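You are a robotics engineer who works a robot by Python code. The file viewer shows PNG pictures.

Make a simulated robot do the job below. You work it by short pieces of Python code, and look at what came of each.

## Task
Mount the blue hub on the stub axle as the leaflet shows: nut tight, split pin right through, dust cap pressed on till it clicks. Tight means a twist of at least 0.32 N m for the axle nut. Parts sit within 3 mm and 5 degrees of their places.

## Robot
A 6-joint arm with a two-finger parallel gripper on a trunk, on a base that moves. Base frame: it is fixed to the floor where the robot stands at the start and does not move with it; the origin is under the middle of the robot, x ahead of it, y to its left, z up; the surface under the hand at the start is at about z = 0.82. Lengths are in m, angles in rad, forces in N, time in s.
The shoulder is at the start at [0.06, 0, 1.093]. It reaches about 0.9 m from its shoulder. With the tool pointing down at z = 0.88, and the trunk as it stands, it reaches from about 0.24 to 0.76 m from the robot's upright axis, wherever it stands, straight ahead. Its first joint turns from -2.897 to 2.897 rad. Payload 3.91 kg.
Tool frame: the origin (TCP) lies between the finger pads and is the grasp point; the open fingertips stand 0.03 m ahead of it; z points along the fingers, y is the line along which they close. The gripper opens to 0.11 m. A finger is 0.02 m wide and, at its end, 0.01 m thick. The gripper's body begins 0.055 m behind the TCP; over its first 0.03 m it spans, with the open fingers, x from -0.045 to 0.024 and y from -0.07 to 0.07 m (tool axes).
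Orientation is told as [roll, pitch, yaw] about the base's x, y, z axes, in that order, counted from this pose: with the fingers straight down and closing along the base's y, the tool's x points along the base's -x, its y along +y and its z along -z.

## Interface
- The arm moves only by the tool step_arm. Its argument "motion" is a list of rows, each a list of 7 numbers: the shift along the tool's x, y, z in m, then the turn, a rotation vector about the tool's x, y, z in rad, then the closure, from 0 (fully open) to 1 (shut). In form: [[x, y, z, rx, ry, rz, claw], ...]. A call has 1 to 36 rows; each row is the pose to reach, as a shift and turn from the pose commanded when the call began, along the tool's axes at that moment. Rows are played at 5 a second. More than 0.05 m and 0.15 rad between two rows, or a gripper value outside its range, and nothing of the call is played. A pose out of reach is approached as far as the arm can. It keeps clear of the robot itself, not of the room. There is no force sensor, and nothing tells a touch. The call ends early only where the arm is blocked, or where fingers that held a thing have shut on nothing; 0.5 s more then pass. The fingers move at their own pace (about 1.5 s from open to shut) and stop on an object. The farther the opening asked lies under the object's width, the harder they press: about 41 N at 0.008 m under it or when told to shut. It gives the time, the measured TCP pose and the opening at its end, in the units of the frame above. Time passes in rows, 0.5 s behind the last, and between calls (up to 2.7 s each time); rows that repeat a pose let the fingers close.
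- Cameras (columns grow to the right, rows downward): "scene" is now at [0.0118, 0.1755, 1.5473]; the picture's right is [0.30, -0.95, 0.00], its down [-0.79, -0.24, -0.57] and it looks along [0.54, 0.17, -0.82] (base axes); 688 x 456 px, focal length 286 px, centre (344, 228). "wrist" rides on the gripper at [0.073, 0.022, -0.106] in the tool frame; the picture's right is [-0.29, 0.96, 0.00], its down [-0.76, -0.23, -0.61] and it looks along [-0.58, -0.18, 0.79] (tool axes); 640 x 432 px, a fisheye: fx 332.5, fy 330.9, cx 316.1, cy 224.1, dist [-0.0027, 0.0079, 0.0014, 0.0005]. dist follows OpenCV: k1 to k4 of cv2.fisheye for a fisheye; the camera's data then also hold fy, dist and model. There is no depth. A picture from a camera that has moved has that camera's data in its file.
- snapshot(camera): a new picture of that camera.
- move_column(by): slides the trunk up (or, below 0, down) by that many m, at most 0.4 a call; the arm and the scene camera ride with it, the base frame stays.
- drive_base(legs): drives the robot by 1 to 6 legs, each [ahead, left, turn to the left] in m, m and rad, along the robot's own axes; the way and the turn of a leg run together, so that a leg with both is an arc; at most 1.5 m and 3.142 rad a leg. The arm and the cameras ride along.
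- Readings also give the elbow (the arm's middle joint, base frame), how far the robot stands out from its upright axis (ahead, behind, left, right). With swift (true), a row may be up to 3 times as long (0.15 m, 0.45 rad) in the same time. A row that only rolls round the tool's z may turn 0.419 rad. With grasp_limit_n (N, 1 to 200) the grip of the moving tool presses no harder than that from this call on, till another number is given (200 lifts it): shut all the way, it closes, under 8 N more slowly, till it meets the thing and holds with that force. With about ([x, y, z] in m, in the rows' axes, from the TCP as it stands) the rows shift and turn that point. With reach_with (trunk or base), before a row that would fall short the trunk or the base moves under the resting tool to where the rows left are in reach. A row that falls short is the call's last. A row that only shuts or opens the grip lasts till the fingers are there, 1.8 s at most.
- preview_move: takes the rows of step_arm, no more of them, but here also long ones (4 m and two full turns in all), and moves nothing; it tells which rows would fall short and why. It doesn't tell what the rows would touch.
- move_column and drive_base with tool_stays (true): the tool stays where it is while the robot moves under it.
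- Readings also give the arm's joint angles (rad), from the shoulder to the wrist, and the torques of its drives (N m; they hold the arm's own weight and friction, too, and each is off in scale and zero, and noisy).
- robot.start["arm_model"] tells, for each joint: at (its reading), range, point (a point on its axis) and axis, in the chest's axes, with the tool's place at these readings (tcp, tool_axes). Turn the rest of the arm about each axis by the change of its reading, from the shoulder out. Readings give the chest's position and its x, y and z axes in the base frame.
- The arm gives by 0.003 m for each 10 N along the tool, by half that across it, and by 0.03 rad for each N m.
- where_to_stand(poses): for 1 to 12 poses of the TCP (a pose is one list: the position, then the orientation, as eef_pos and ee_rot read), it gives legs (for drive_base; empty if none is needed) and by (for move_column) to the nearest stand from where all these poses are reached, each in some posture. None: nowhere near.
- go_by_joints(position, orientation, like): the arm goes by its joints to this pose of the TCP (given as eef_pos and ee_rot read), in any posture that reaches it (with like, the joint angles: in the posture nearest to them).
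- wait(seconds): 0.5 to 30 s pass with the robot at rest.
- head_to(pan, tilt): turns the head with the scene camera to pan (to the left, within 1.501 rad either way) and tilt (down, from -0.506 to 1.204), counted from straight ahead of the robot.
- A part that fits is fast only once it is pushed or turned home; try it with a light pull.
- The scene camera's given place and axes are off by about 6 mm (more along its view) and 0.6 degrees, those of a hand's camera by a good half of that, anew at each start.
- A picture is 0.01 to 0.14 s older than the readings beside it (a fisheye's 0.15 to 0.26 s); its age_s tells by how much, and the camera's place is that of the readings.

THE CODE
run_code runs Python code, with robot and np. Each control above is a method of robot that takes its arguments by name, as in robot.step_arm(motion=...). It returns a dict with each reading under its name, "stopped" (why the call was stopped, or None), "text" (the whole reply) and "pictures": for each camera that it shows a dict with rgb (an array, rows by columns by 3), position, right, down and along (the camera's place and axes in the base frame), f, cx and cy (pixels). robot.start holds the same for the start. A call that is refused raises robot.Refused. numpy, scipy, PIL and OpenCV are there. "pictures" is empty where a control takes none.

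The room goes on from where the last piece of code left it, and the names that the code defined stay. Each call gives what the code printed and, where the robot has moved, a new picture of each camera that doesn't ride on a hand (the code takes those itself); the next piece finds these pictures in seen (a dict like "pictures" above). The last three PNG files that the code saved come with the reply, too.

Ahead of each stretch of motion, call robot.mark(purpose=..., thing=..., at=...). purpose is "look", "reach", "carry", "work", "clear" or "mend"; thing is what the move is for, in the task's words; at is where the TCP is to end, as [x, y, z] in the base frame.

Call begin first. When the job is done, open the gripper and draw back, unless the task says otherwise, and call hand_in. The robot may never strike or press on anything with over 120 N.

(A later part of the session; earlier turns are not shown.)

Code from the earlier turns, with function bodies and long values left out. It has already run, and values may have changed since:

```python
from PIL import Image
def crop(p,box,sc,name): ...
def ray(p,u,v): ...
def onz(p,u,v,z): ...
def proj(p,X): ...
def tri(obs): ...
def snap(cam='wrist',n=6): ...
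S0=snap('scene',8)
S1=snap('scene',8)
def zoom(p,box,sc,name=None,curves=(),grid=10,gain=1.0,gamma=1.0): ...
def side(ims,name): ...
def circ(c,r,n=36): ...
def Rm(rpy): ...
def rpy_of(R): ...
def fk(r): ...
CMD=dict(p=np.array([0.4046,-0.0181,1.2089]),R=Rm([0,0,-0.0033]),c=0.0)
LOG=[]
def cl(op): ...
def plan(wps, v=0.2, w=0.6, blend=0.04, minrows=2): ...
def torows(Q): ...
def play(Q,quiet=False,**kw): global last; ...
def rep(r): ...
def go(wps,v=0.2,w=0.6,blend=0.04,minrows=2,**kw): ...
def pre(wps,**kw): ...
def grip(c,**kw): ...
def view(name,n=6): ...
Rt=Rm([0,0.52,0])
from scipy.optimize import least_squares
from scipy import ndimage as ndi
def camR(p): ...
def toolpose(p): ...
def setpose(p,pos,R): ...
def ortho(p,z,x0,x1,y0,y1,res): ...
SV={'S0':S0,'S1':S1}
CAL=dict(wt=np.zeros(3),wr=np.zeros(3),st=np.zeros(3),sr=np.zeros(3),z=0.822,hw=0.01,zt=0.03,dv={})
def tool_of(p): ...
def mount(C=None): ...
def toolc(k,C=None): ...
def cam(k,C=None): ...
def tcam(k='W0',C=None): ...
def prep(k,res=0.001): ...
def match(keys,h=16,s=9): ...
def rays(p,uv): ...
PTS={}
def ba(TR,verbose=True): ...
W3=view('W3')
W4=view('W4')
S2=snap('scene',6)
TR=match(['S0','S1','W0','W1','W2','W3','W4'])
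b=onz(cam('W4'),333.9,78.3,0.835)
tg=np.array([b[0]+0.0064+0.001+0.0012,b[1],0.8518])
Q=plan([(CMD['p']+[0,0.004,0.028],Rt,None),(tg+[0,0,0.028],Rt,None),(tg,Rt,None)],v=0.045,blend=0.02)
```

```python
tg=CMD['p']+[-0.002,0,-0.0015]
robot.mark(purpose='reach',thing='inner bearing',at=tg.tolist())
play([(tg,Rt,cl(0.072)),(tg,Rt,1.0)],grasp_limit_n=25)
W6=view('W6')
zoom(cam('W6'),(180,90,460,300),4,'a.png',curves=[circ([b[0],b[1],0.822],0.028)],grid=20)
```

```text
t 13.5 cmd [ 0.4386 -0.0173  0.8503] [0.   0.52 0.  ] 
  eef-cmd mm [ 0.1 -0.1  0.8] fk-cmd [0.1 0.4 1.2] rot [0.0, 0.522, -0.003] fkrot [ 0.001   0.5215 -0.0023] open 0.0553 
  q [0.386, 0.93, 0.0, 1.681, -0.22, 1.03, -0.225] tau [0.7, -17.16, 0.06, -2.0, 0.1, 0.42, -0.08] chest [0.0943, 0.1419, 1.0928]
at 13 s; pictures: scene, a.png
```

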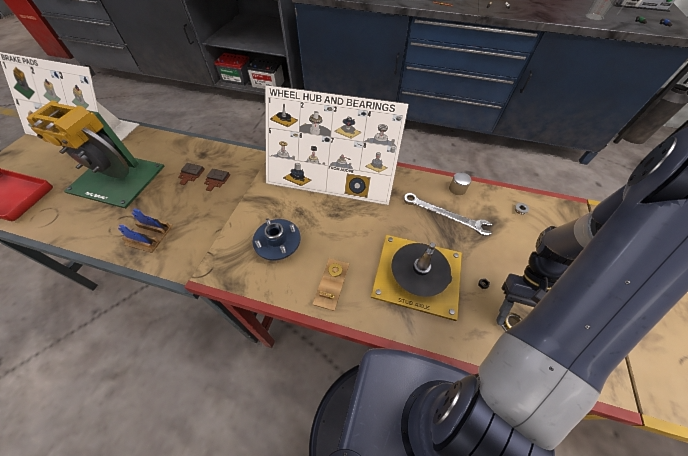

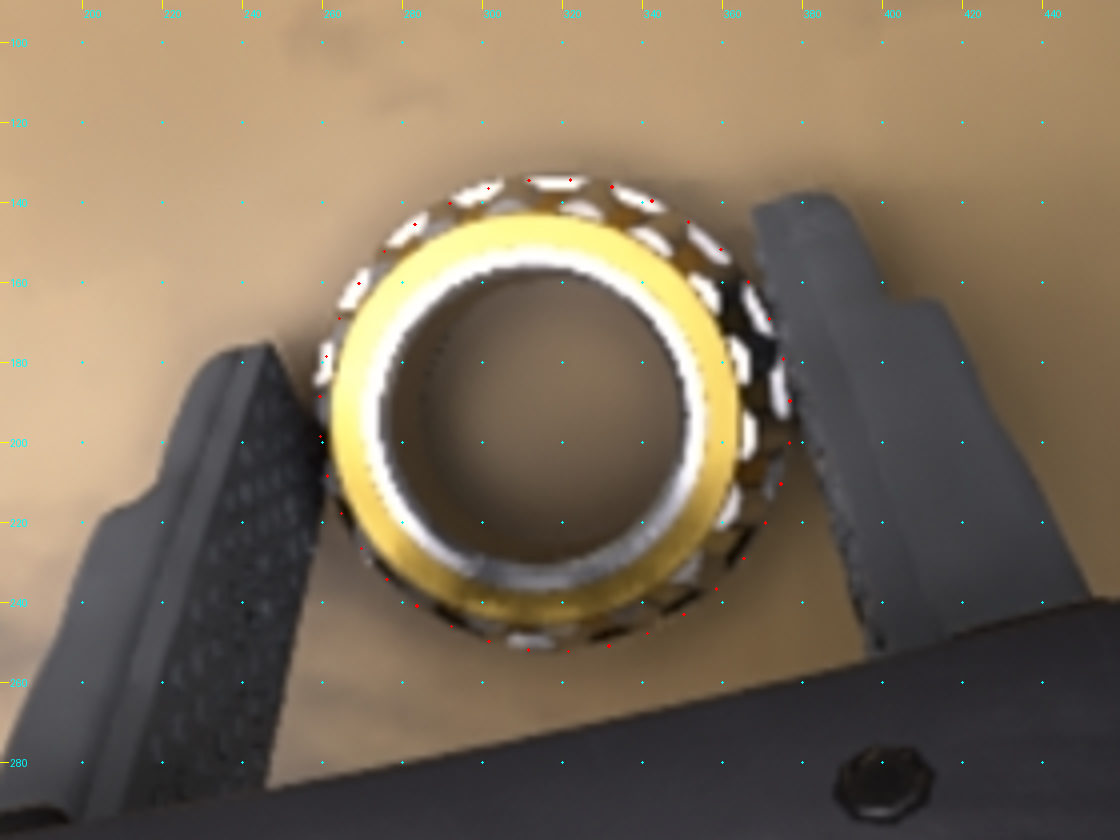

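```python
AX=np.array([0.492,0.2287,0.980])
robot.mark(purpose='carry',thing='inner bearing',at=[0.4985,0.2287,0.910])
go([(CMD['p']+[0,0,0.06],Rt,None),([0.48,0.06,1.03],Rt,None),([0.4985,0.15,1.033],Rt,None)],v=0.16,blend=0.05)
W7=view('W7'); zoom(cam('W7'),(0,0,640,432),2,'a.png',curves=[circ(AX,0.006,12)],grid=50)
u,v=proj(cam('W7'),AX-[0,0,0.02])[0].astype(int); zoom(cam('W7'),(u-70,v-50,u+50,v+50),9,'b.png',curves=[circ(AX,0.006,12)])
```

```text
t 16.1 cmd [0.4985 0.15   1.033 ] [0.   0.52 0.  ] 
  eef-cmd mm [-2.1 -0.4 -0.7] fk-cmd [-0.6 -0.   1.2] rot [0.0, 0.522, -0.003] fkrot [-0.0002  0.5232 -0.0024] open 0.0553 
  q [-0.021, 0.583, 0.0, 1.538, 0.01, 1.543, 0.017] tau [0.92, -15.42, 0.05, -5.62, 0.04, 0.78, -0.1] chest [0.0943, 0.1424, 1.0928]
at 16 s; pictures: scene, a.png, b.png
```

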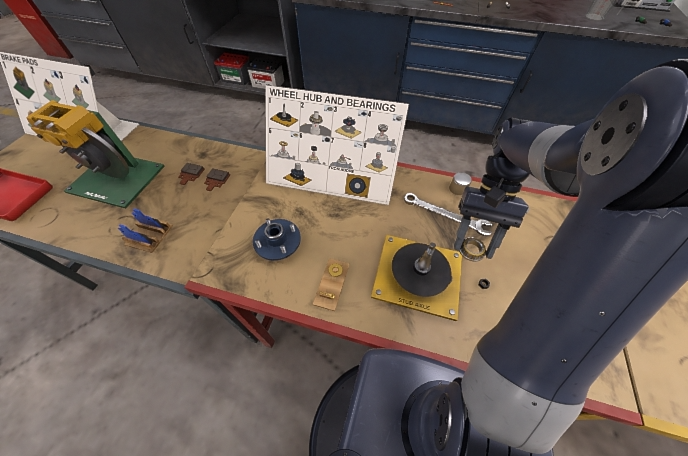

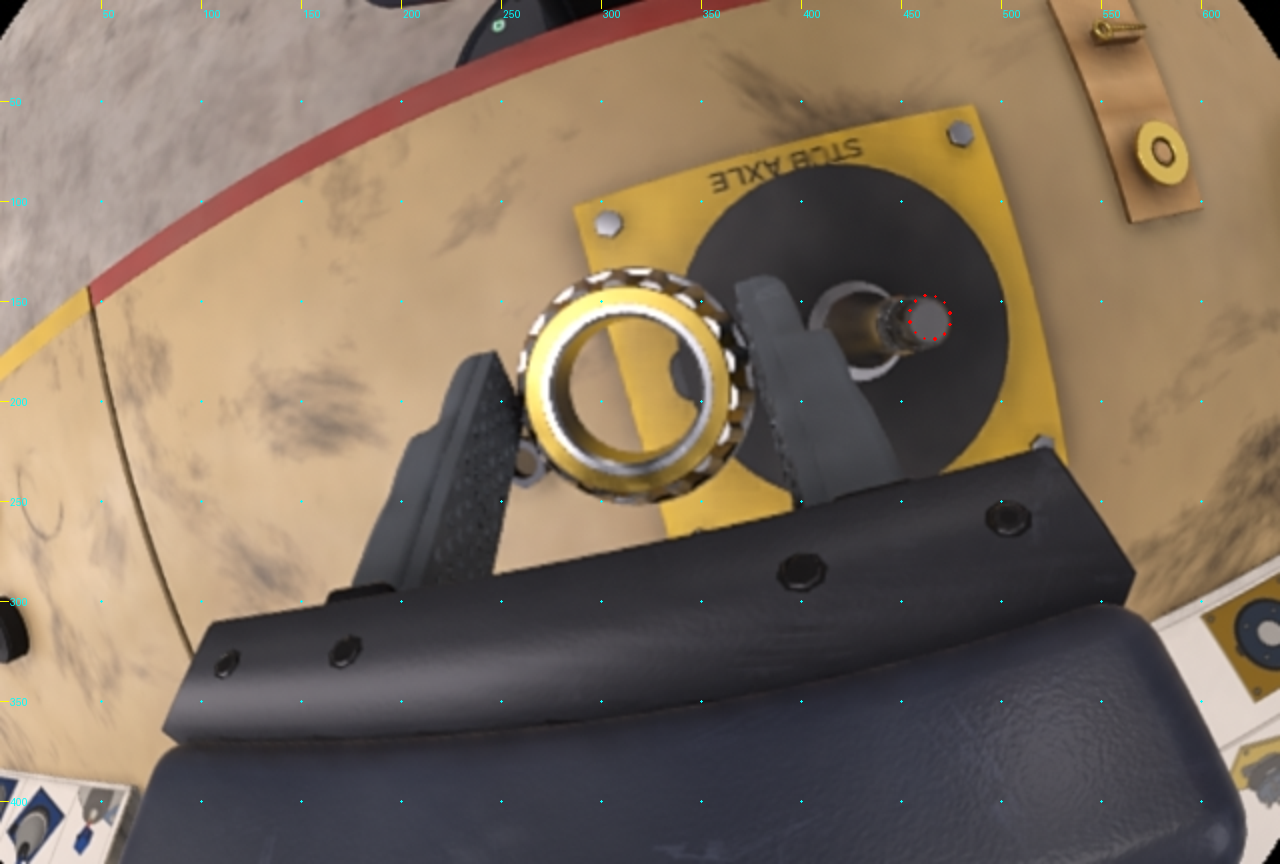

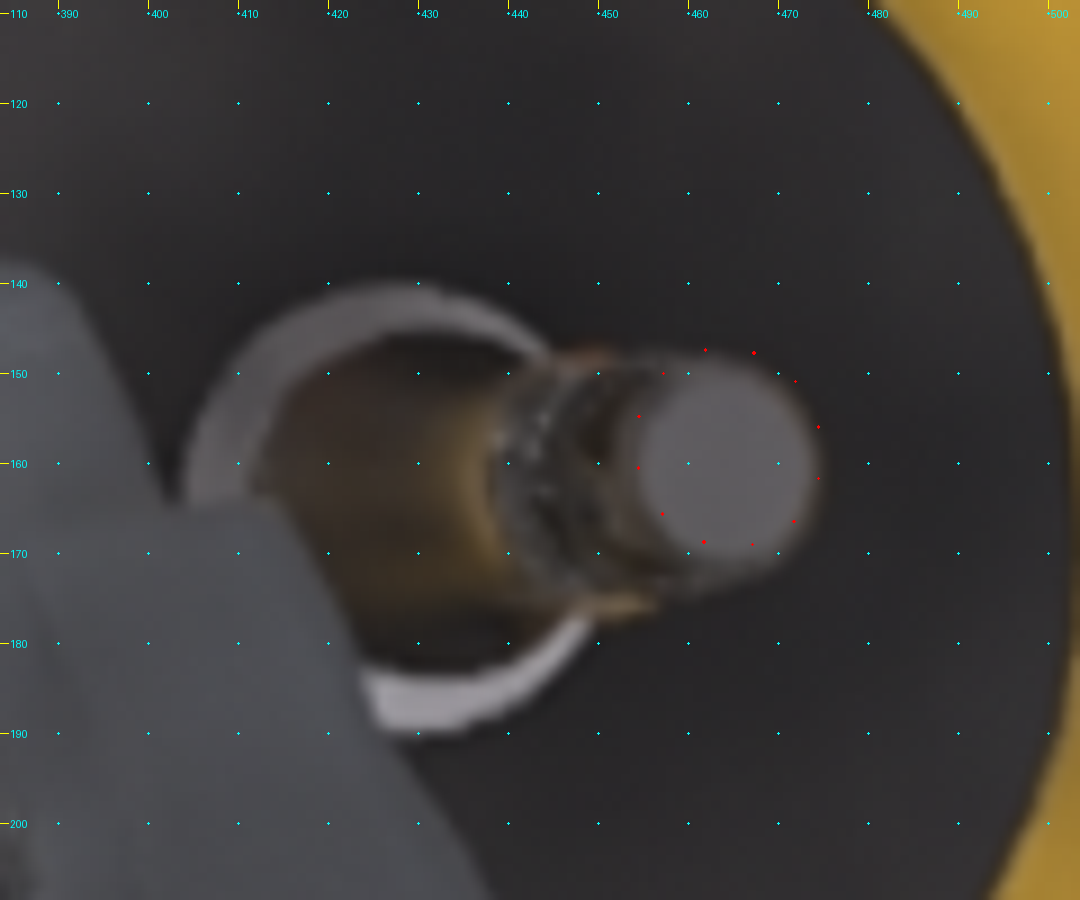

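```python
PTS['tip'].append(('W7',464.2,160.2)); PTS['sh'].append(('W7',428.6,165))
KEYS=['S0','S1','W0','W1','W2','W4','W7']
TR=match(KEYS); X=ba(TR); AX=X[0].copy(); SH=X[1].copy()
t6,R6=toolc('W6'); bw=onz(cam('W6'),313,193.5,0.834); bT=R6.T@(bw-t6); print('bearing top in tool',bT, bw-t6)
t7,R7=toolc('W7'); print('act-cmd',t7-CMD['p'],rpy_of(R7))
off=np.array([-0.001,0,0])
tg=np.array([AX[0],AX[1],0.965])-Rt@bT-off
go([([tg[0],tg[1],1.033],Rt,None),(tg,Rt,None)],v=0.08,blend=0.012)
W8=view('W8'); zoom(cam('W8'),(230,110,400,280),6,'a.png',curves=[circ(AX,0.006,12),circ(SH,0.021,24)])
```

```text
wt [-3.183   1.4064  3.1241] [0.2614 0.1827 0.5092] wr [ 0.0003 -0.0004  0.0008] [0.0008 0.001  0.0012] 
st [-0.0022  0.0003  0.0097] sr [-0.0057 -0.002  -0.0091] z 0.8183 0.0006 hw,zt 0.0095 0.0294 finger rms 0.49
{'S0': (165, 0.05), 'S1': (158, 0.04), 'W0': (106, 0.07), 'W1': (131, 0.06), 'W2': (33, 0.08), 'W4': (30, 0.1), 'W7': (80, 0.09)}
tip [0.4927 0.2283 0.9797] [0.4 0.1 0.1 0.2 0.3]
sh [0.4927 0.2281 0.8769] [0.1 0.1 0.2 0.  0.1]
bolt [0.4113 0.1316 0.8342] [0.1 0.2 0.1 0.1]
inner [ 0.4779 -0.0383  0.8347] [0.1 0.2 0.3 0.1]
bearing top in tool [-0.0028  0.0001  0.0181] [-0.0066  0.0001 -0.0171]
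act-cmd [-0.0014 -0.0003  0.0008] [-0.0009  0.5228 -0.0022]
t 18.5 cmd [0.5003 0.2282 0.9821] [0.   0.52 0.  ] 
  eef-cmd mm [ 1.2  2.3 -0.2] fk-cmd [1.1 1.3 1.6] rot [0.0, 0.522, -0.003] fkrot [ 0.0004  0.5226 -0.0021] open 0.0548 
  q [-0.195, 0.7, 0.0, 1.532, 0.098, 1.424, 0.154] tau [0.04, -17.43, 0.1, -4.59, 0.15, 0.63, -0.01] chest [0.0938, 0.1424, 1.0939]
at 18 s; pictures: scene, a.png
```

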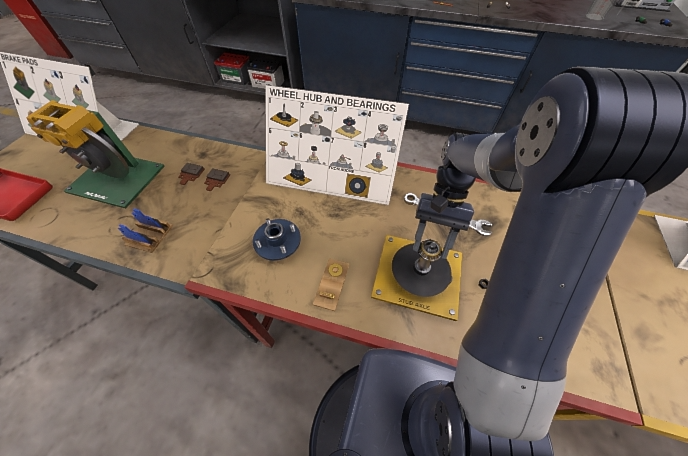

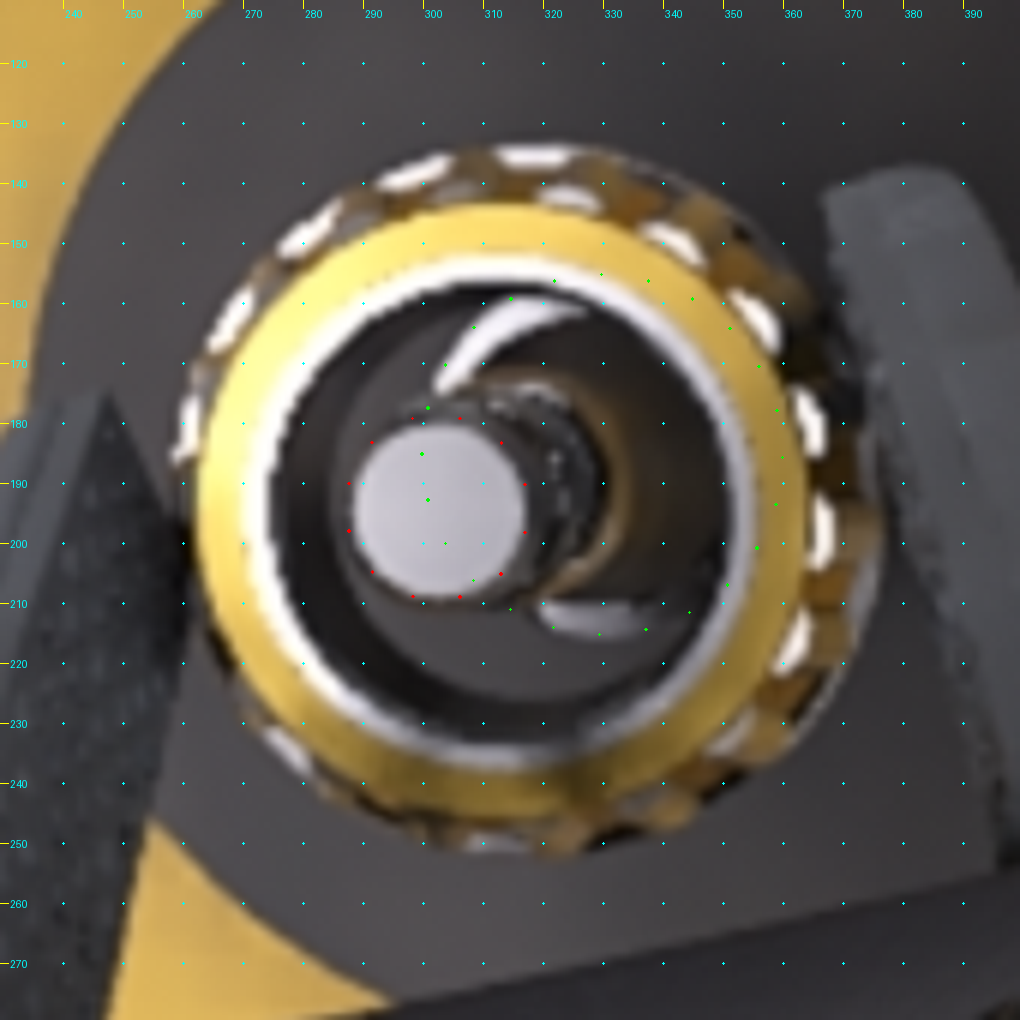

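```python
t8,R8=toolc('W8'); tipw=onz(cam('W8'),302.8,194.4,AX[2]); e=t8+R8@bT-tipw; print(tipw,e,t8-CMD['p'])
tg=CMD['p']-[e[0],e[1],0]; tg[2]=0.8769+(t6[2]-CAL['z'])-0.0003
go([([tg[0],tg[1],0.96],Rt,None),(tg,Rt,None)],v=0.05,blend=0.012)
W9=view('W9'); zoom(cam('W9'),(150,100,400,290),5,'a.png',curves=[circ(AX,0.006,12),circ(SH+[0,0,0.016],0.016,24)])
print(toolc('W9')[0])
```

```text
[0.4929 0.2285 0.9797] [ 0.0009  0.0016 -0.0145] [0.0001 0.0017 0.0003]
t 20.8 cmd [0.4994 0.2266 0.9094] [0.   0.52 0.  ] 
  eef-cmd mm [-0.1  1.7  1.8] fk-cmd [-0.1  1.3  2.9] rot [0.002, 0.524, -0.002] fkrot [ 0.0026  0.5245 -0.0034] open 0.0548 
  q [-0.19, 0.845, 0.0, 1.557, 0.103, 1.257, 0.133] tau [2.55, -13.87, 0.02, -3.41, -0.85, -0.57, -0.12] chest [0.0933, 0.1428, 1.0942]
[0.4987 0.2285 0.9107]
at 21 s; pictures: scene, a.png
```

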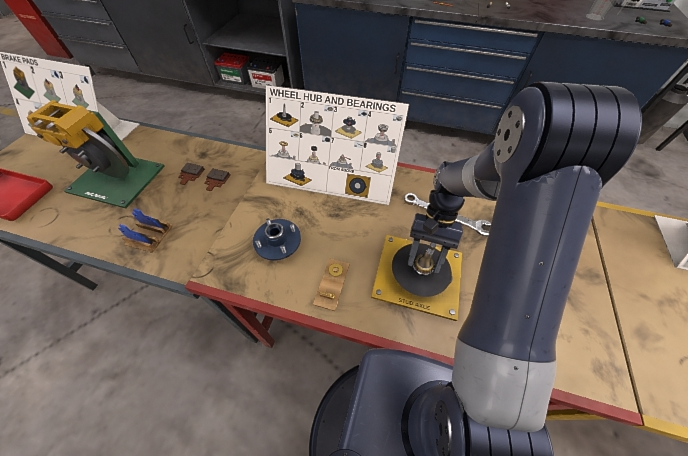

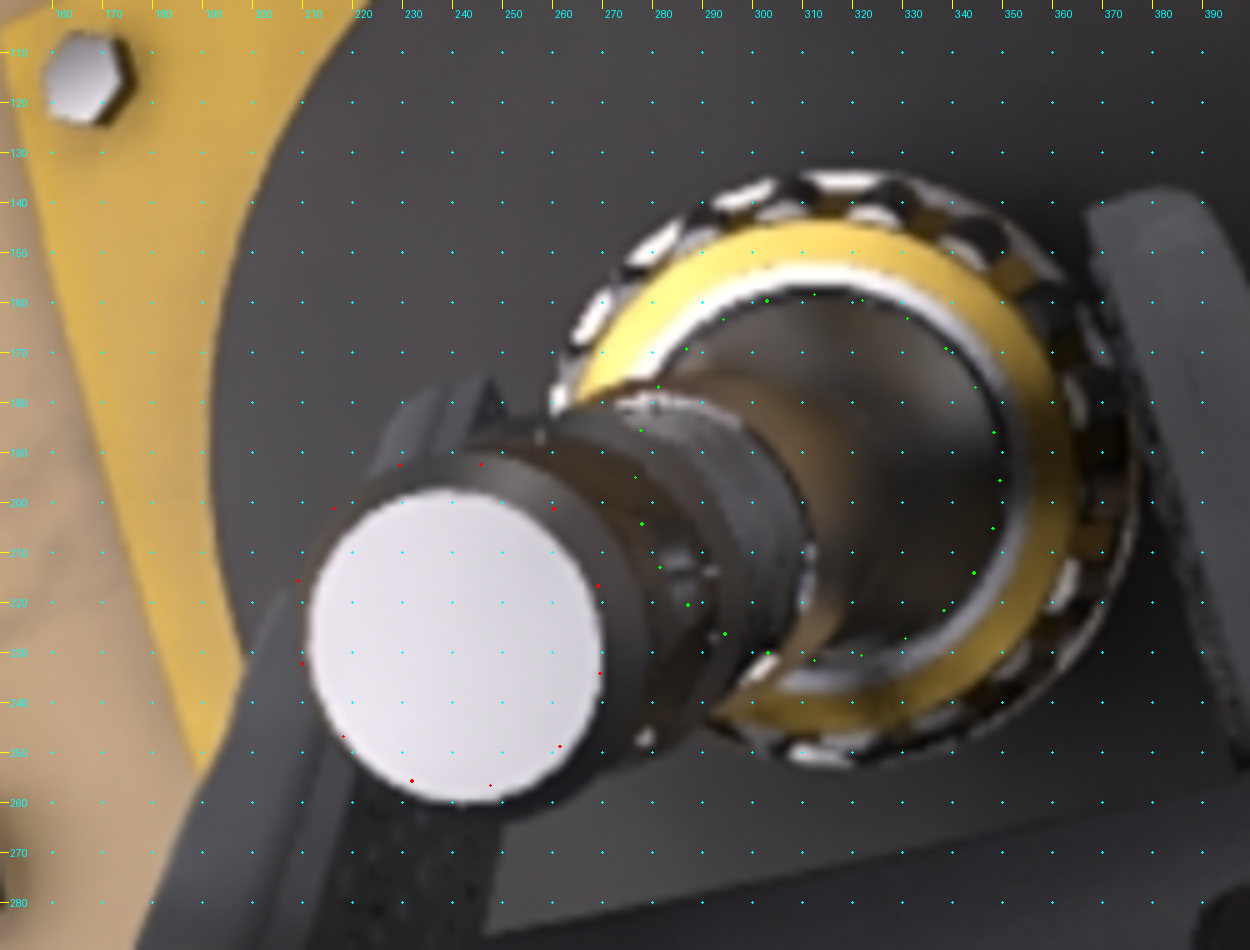

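```python
tg=CMD['p']+[0,0.0012,-0.0025]
robot.mark(purpose='work',thing='inner bearing',at=tg.tolist())
go([(tg,Rt,None)],v=0.02)
W10=view('W10'); print(toolc('W10')[0])
side([zoom(cam(k),(200,120,385,275),5) for k in ('W9','W10')],'a.png')
```

```text
t 21.3 cmd [0.4994 0.2278 0.9069] [0.   0.52 0.  ] 
  eef-cmd mm [-0.   0.5  4.1] fk-cmd [-0.9  0.4  4. ] rot [0.001, 0.525, -0.003] fkrot [ 0.004   0.5246 -0.0031] open 0.0548 
  q [-0.192, 0.846, 0.0, 1.555, 0.105, 1.258, 0.134] tau [1.65, -12.34, 0.11, -3.07, -0.56, -1.2, -0.13] chest [0.0922, 0.1419, 1.0927]
[0.4994 0.2287 0.9117]
at 21 s; pictures: scene, a.png
```

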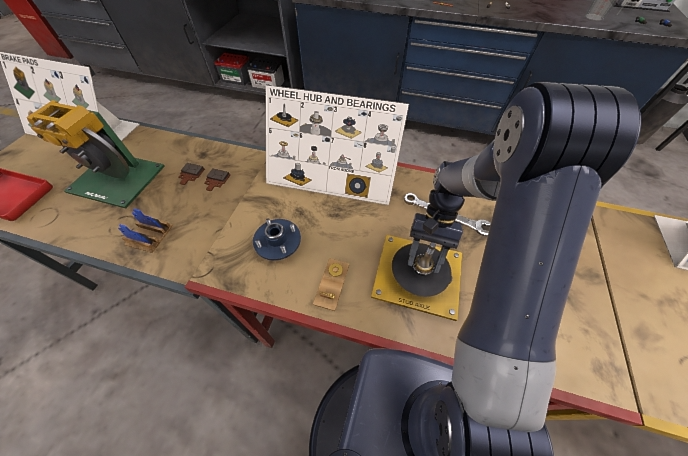

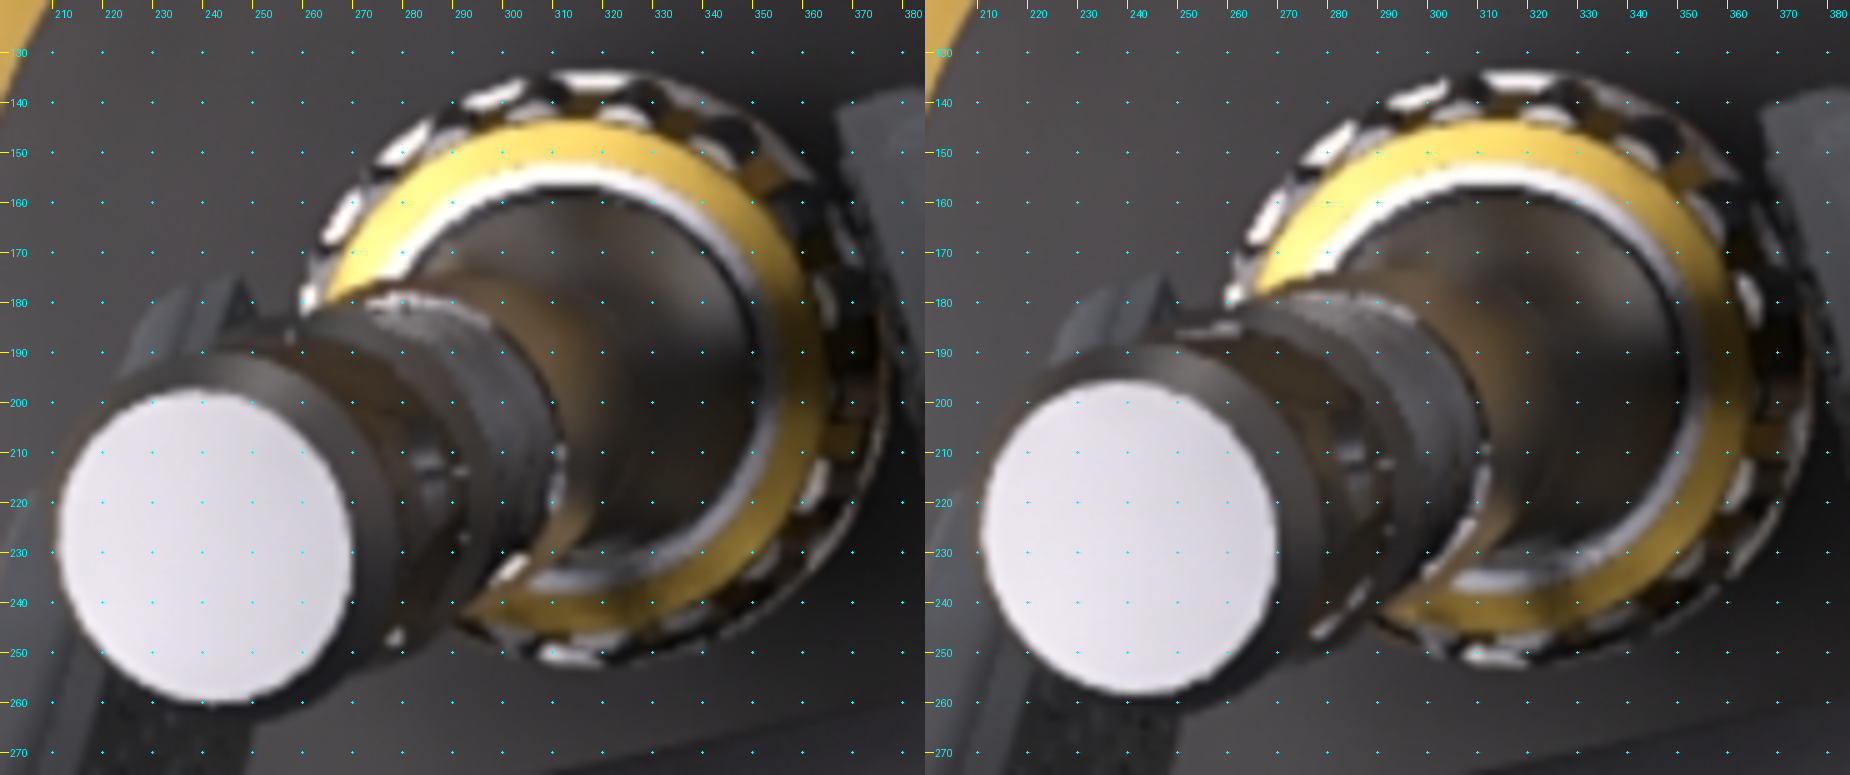

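```python
S3=snap('scene',8); SV['S3']=S3
side([zoom(S0,(220,175,280,232),14),zoom(S3,(246,208,308,268),14)],'a.png')
```

```text
at 21 s; pictures: a.png
```

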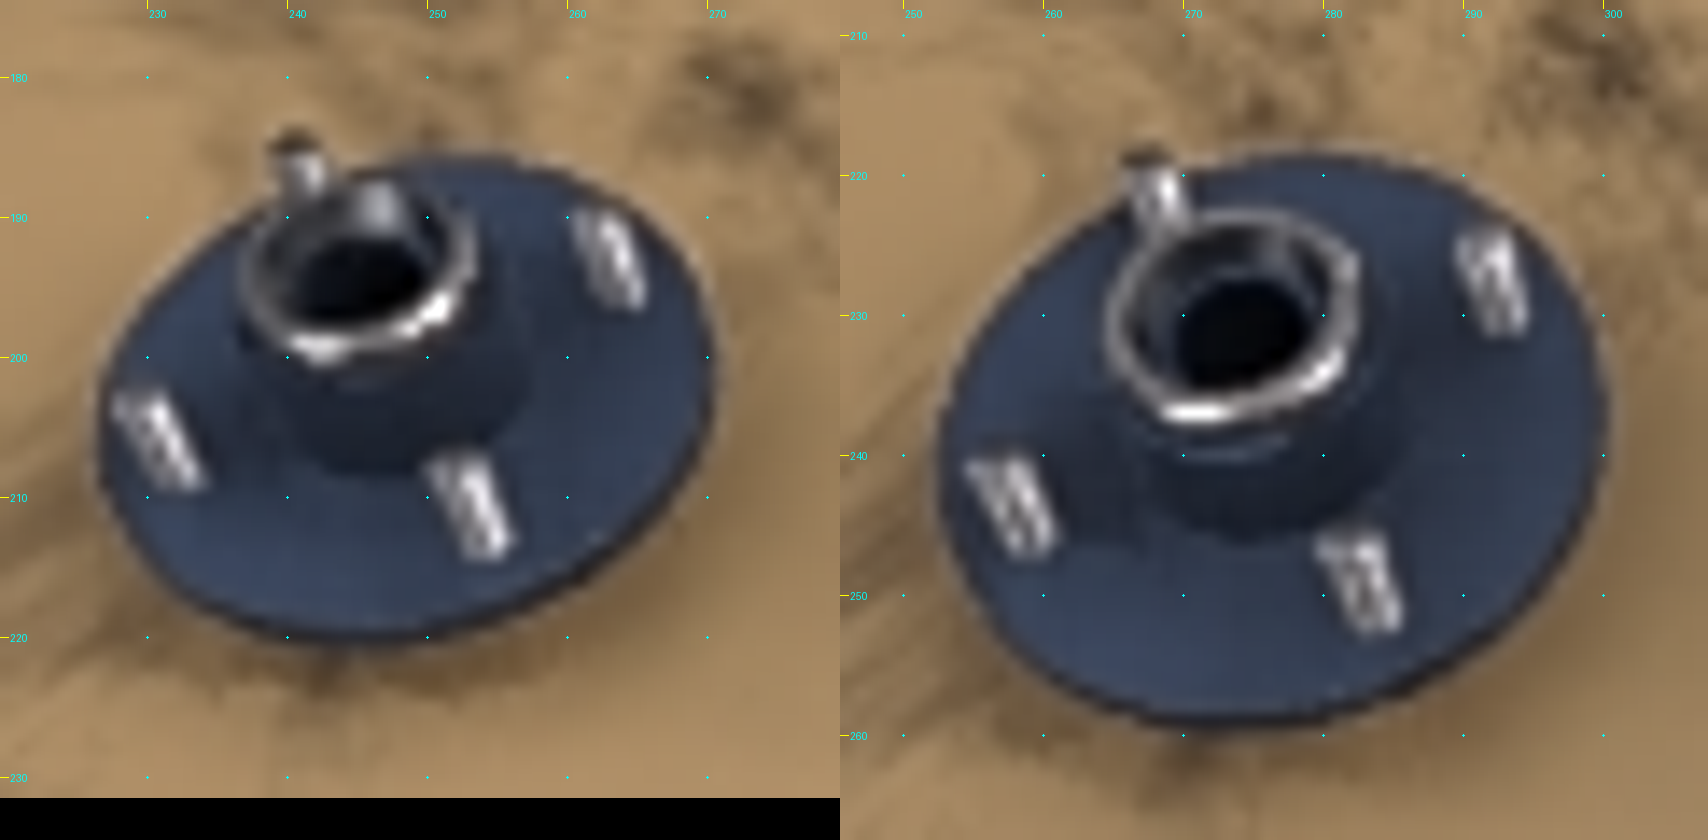

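```python
c0,c3=cam('S0'),cam('S3')
top,_=tri([(c0,245,193.6),(c3,273.5,229.8)]);print(top,_)
fl,_=tri([(c0,248.5,202.5),(c3,276.3,238.4)]);print(fl,_)
for a,b_ in [((232.5,208.2),(259.3,245.8)),((254.3,213),(283.8,251.2)),((263.8,195.3),(292.9,230))]:
    s_,_=tri([(c0,*a),(c3,*b_)]);print(s_,_,np.degrees(np.arctan2(*(s_-top)[[1,0]])),np.linalg.norm((s_-top)[:2]))
print('studtop',tri([(c0,251.8,207),(c3,281.6,245.5)]))
print('rim d',np.linalg.norm(onz(c3,264.5,231,top[2])-onz(c3,282.7,228.5,top[2])),'barrel',np.linalg.norm(onz(c3,266.5,239,fl[2])-onz(c3,286,237,fl[2])),'flange',np.linalg.norm(onz(c3,252.3,242,fl[2])-onz(c3,300.4,236,fl[2])))
print('leaflet top',tri([(c0,240,62),(c3,266,86)]),tri([(c0,368.5,78.5),(c3,408.5,104)]))
```

```text
[0.4728 0.6383 0.8817] [array([ 0., -0.]), array([-0.,  0.])]
[0.4682 0.635  0.8458] [array([-0.,  0.]), array([ 0., -0.])]
[0.4286 0.6667 0.8521] [array([-0.1,  0.1]), array([ 0.1, -0.1])] 147.3129928510093 0.052483474325229526
[0.4335 0.5951 0.8511] [array([ 0., -0.]), array([-0.,  0.])] -132.20009610994288 0.05841138796756402
[0.505  0.5987 0.8528] [array([ 0.1, -0.1]), array([-0.1,  0.1])] -50.9288397411678 0.051100703491191
studtop (array([0.4372, 0.5988, 0.8742]), [array([-0.,  0.]), array([ 0., -0.])])
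rim d 0.04996215420443198 barrel 0.055383450775357265 flange 0.13632607539172817
leaflet top (array([0.803 , 0.7718, 1.0933]), [array([-0.3,  0.4]), array([ 0.3, -0.5])]) (array([0.8542, 0.3688, 1.0837]), [array([-0. ,  0.1]), array([ 0. , -0.1])])
at 21 s; pictures: none, as the robot has not moved
```

```python
Rv=Rm([0,0,0])
robot.mark(purpose='clear',thing='inner bearing',at=[0.505,0.228,1.05])
p0=CMD['p']+[0,0,0.003]
play([(p0,Rt,cl(0.085)),(p0,Rt,cl(0.085))],quiet=True)
robot.mark(purpose='reach',thing='blue hub',at=[0.468,0.632,0.89])
go([([0.505,0.228,1.06],Rt,None),([0.468,0.56,1.04],Rm([0,0.06,0]),None),([0.468,0.632,0.985],Rv,None)],v=0.2,blend=0.04)
W11=view('W11'); zoom(cam('W11'),(0,0,640,432),2,'a.png',grid=50)
```

```text
t 26.3 cmd [0.468 0.632 0.985] [0. 0. 0.] 
  eef-cmd mm [-1.3 -3.1 -1.8] fk-cmd [-0.6 -3.  -0.1] rot [-0.002, 0.0, 0.0] fkrot [-0.0007  0.0001 -0.0012] open 0.0851 
  q [-1.0, 0.932, 0.0, 0.991, 0.0, 1.218, 0.998] tau [0.75, -22.06, 0.21, -6.4, 0.03, -0.1, -0.11] chest [0.0927, 0.1431, 1.0935]
at 26 s; pictures: scene, a.png
```

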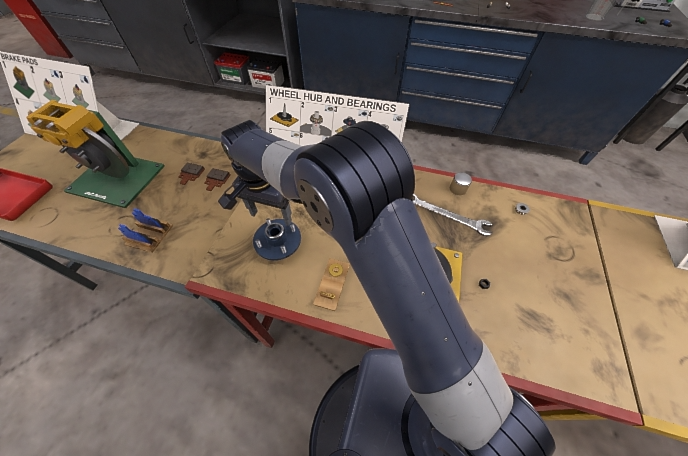

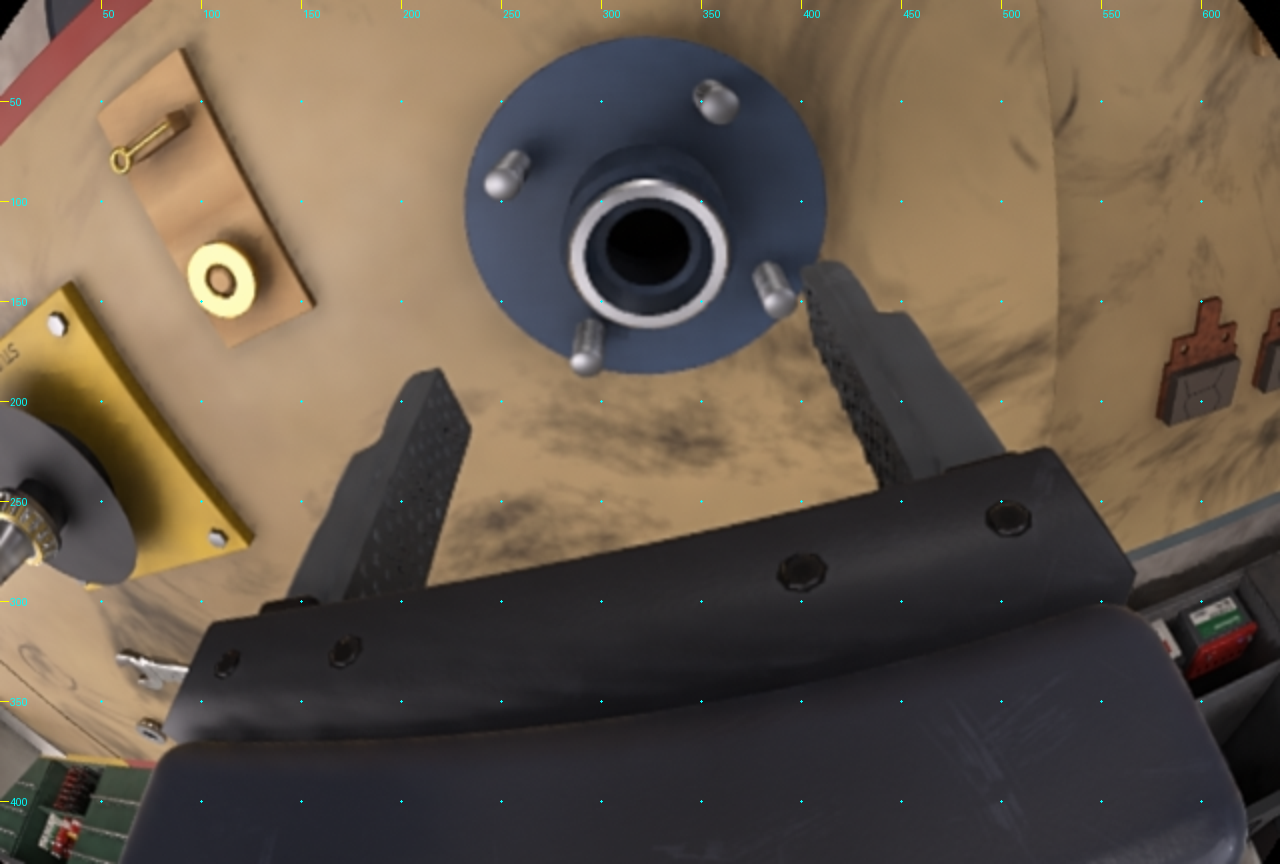

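```python
s_=robot.snapshot(camera='wrist'); print(s_['text']); print(toolpose(W11)[0]-CMD['p'])
def edges(p,c,r,pol,w=0.002,n=48,ang=None,ch=None):
    g=p['rgb'].astype(float); g=g.mean(2) if ch is None else g@np.array(ch,float); out=[]
    for t in (np.linspace(0,2*np.pi,n,endpoint=False) if ang is None else np.radians(ang)):
        rr=np.linspace(r-w,r+w,41); uv=proj(p,np.array(c)+rr[:,None]*[np.cos(t),np.sin(t),0])
        val=ndi.map_coordinates(g,[uv[:,1],uv[:,0]],order=3,mode='nearest'); d=np.gradient(val); d=d*pol if pol else abs(d)
        i=d.argmax()
        if 1<i<39: out.append(uv[i])
    return np.array(out)
def fitcirc(obs,c,r,fixz=None,fixr=None):
    def un(x): return np.array([x[0],x[1],x[2] if fixz is None else fixz]),(x[3] if fixr is None else fixr)
    def res(x):
        c,r=un(x);o=[]
        for p,uv in obs:
            D=rays(p,uv);s=(c[2]-p['position'][2])/D[:,2];P=p['position']+D*s[:,None]
            o.append((np.linalg.norm(P-c,axis=1)-r)/np.abs(s)*320)
        return np.concatenate(o)
    s=least_squares(res,np.r_[c,r],loss='cauchy',f_scale=.3,x_scale=1e-3);c,r=un(s.x)
    return c,round(float(r),5),round(float(np.median(abs(res(s.x)))),2)
KEYS+=['W11']; 
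PTS['hubtop']=[('S0',245,193.6),('S1',273.5,229.8),('W11',323.6,126)]
TR=match(KEYS); X=ba(TR); HT=X[-1]
p=cam('W11'); print(fitcirc([(p,edges(p,HT,0.025,-1))],HT,.025,fixz=HT[2]),fitcirc([(p,edges(p,HT,0.021,1))],HT,.021,fixz=HT[2]))
c=np.array([HT[0],HT[1],0.851]); 
print(fitcirc([(cam(k),edges(cam(k),c,0.067,1,w=.005)) for k in('W11','S0','S1')],c,.067))
for u,v in [(358.5,51.5),(250,90),(292,179),(388.5,150.5)]:
    s_=onz(p,u,v,0.877); print(s_,np.degrees(np.arctan2(*(s_-HT)[[1,0]])))
zoom(p,(40,15,170,180),7,'a.png'); zoom(p,(225,10,420,195),6,'b.png',curves=[circ(HT,.025)])
```

```text
taken
[-0.001  -0.0025 -0.0006]
wt [-3.2287  1.3716  3.0937] [0.2519 0.1615 0.4772] wr [-0.0004 -0.      0.0017] [0.0006 0.0009 0.0008] 
st [-0.0023 -0.0004  0.0098] sr [-0.0061 -0.0018 -0.0081] z 0.8185 0.0005 hw,zt 0.0095 0.0294 finger rms 0.49
{'S0': (158, 0.05), 'S1': (150, 0.04), 'W0': (106, 0.07), 'W1': (130, 0.07), 'W11': (26, 0.16), 'W2': (34, 0.08), 'W4': (30, 0.1), 'W7': (79, 0.07)}
tip [0.4929 0.2282 0.9799] [0.4 0.1 0.1 0.2 0.3]
sh [0.4929 0.2281 0.8771] [0.  0.1 0.2 0.  0.1]
bolt [0.4114 0.1317 0.8344] [0.1 0.2 0.1 0.1]
inner [ 0.4778 -0.0383  0.8349] [0.1 0.2 0.3 0.1]
hubtop [0.4699 0.6354 0.8864] [0.1 0.2 0.1]
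(array([0.4719, 0.6351, 0.8864]), 0.02496, 0.12) (array([0.4719, 0.6351, 0.8864]), 0.02062, 0.12)
(array([0.4707, 0.6353, 0.8472]), 0.06828, 0.26)
[0.4307 0.6695 0.877 ] 139.05421506002543
[0.4344 0.5971 0.877 ] -132.8175553776566
[0.506  0.6012 0.877 ] -43.527152848472284
[0.5032 0.6732 0.877 ] 48.61836099418037
at 26 s; pictures: a.png, b.png
```

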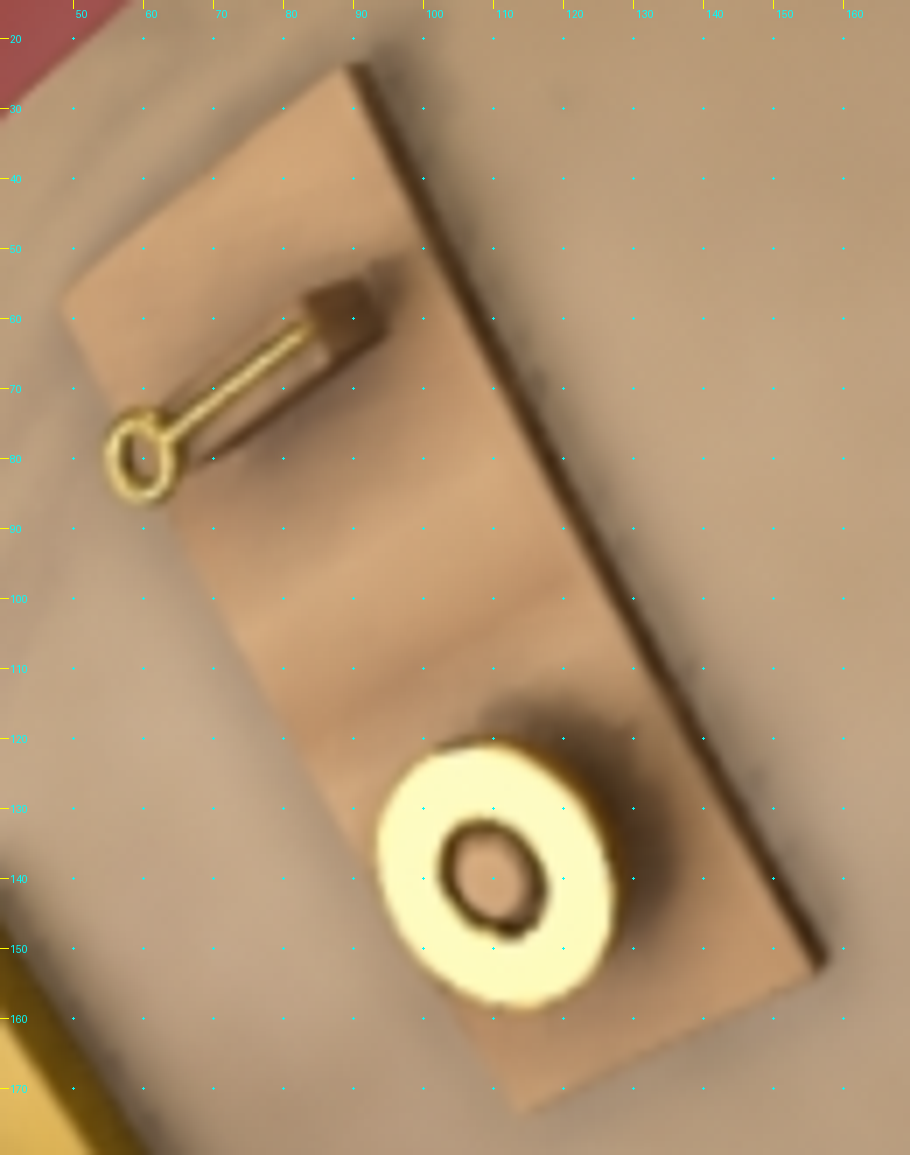

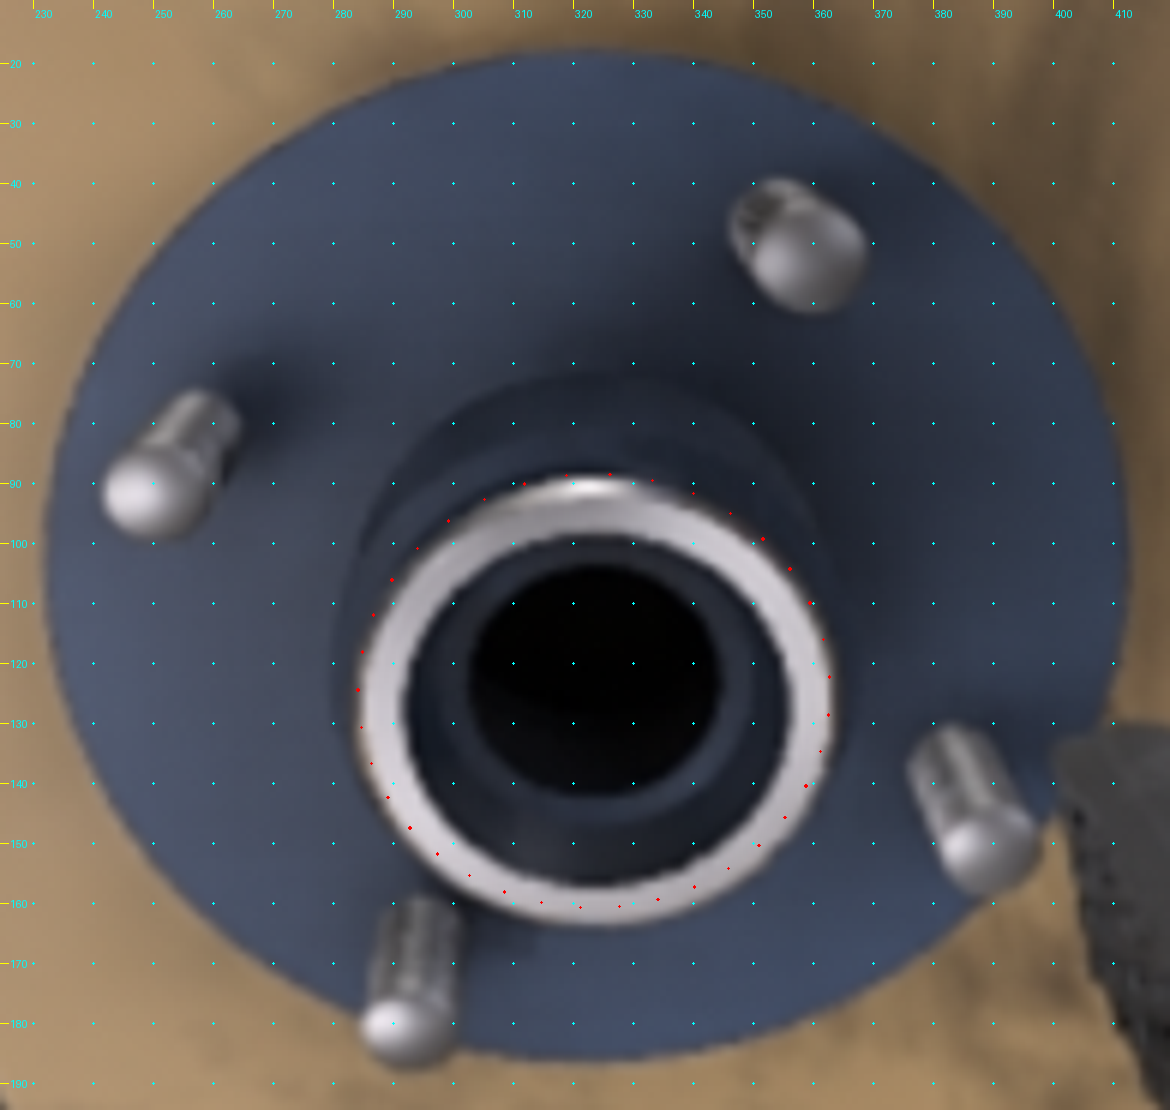

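```python
del PTS['hubtop']
Rh=Rm([0,0,0.05])
go([([0.4713,0.637,0.888],Rh,None)],v=0.1)
W12=view('W12'); p=cam('W12'); HT=np.array([0.4705,0.6352,0.889])
ob=[(cam(k),edges(cam(k),HT,0.0205,1)) for k in('W11','W12')]
print(fitcirc(ob,HT,.0205),toolc('W12')[0])
zoom(p,(130,20,520,320),3,'a.png',curves=[circ(HT,.0205)],grid=20)
```

```text
t 28.1 cmd [0.4713 0.637  0.888 ] [0.   0.   0.05] 
  eef-cmd mm [-1.   1.6 -1.6] fk-cmd [-1.4  0.3 -0.3] rot [-0.001, 0.001, 0.046] fkrot [-0.0001 -0.0004  0.0458] open 0.0851 
  q [-1.004, 1.098, 0.0, 0.991, 0.0, 1.051, 0.955] tau [0.81, -23.36, 0.14, -5.89, -0.02, -0.14, -0.09] chest [0.0928, 0.1433, 1.0935]
(array([0.4715, 0.6353, 0.8874]), 0.02052, 0.2) [0.4698 0.6379 0.8865]
at 28 s; pictures: scene, a.png
```

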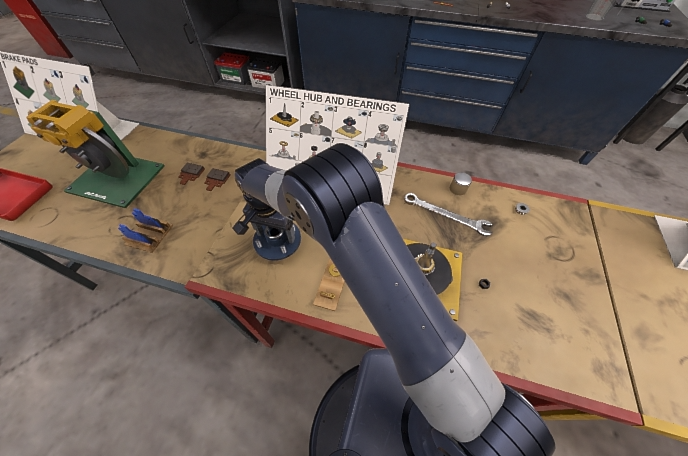

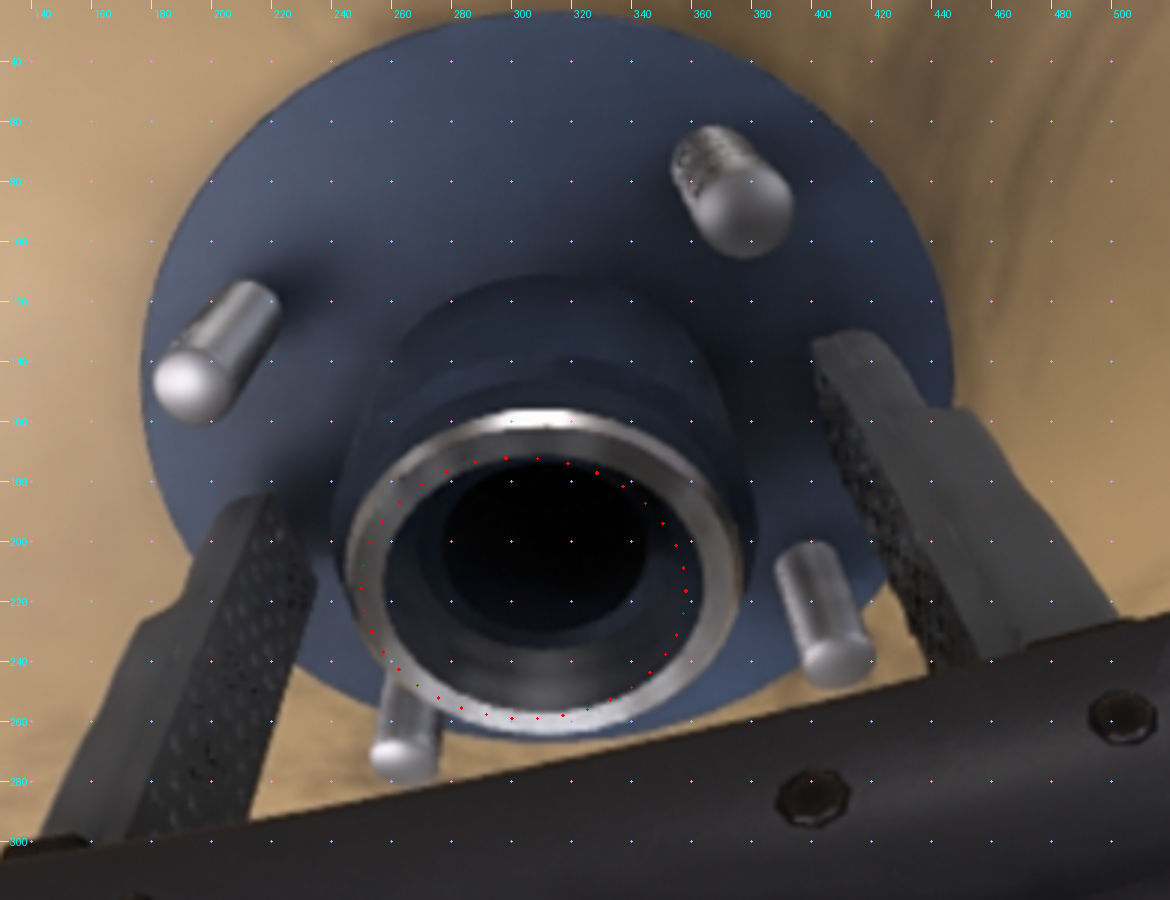

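```python
W13=view('W13'); print(W12['position'],W13['position'])
for k in ('W11','W12','W13'):
    p=cam(k); c=HT.copy()
    for it in range(3): c,r_,e_=fitcirc([(p,edges(p,c,0.0205,1,w=0.004 if it==0 else .0015))],c,.0205,fixz=0.8885)
    t,R=toolc(k); print(k,c,r_,e_,R.T@(c-t))
side([zoom(cam(k),(200,100,420,300),4,curves=[circ(HT,.0205)],grid=20) for k in('W12','W13')],'a.png')
```

```text
[0.3955 0.6558 0.9926] [0.3955 0.6558 0.9926]
W11 [0.4711 0.6354 0.8885] 0.02039 0.11 [-0.0044  0.0062  0.0951]
W12 [0.4708 0.6377 0.8885] 0.02023 0.19 [-0.001  -0.0002 -0.002 ]
W13 [0.4708 0.6377 0.8885] 0.02022 0.14 [-0.001  -0.0002 -0.002 ]
at 28 s; pictures: a.png
```

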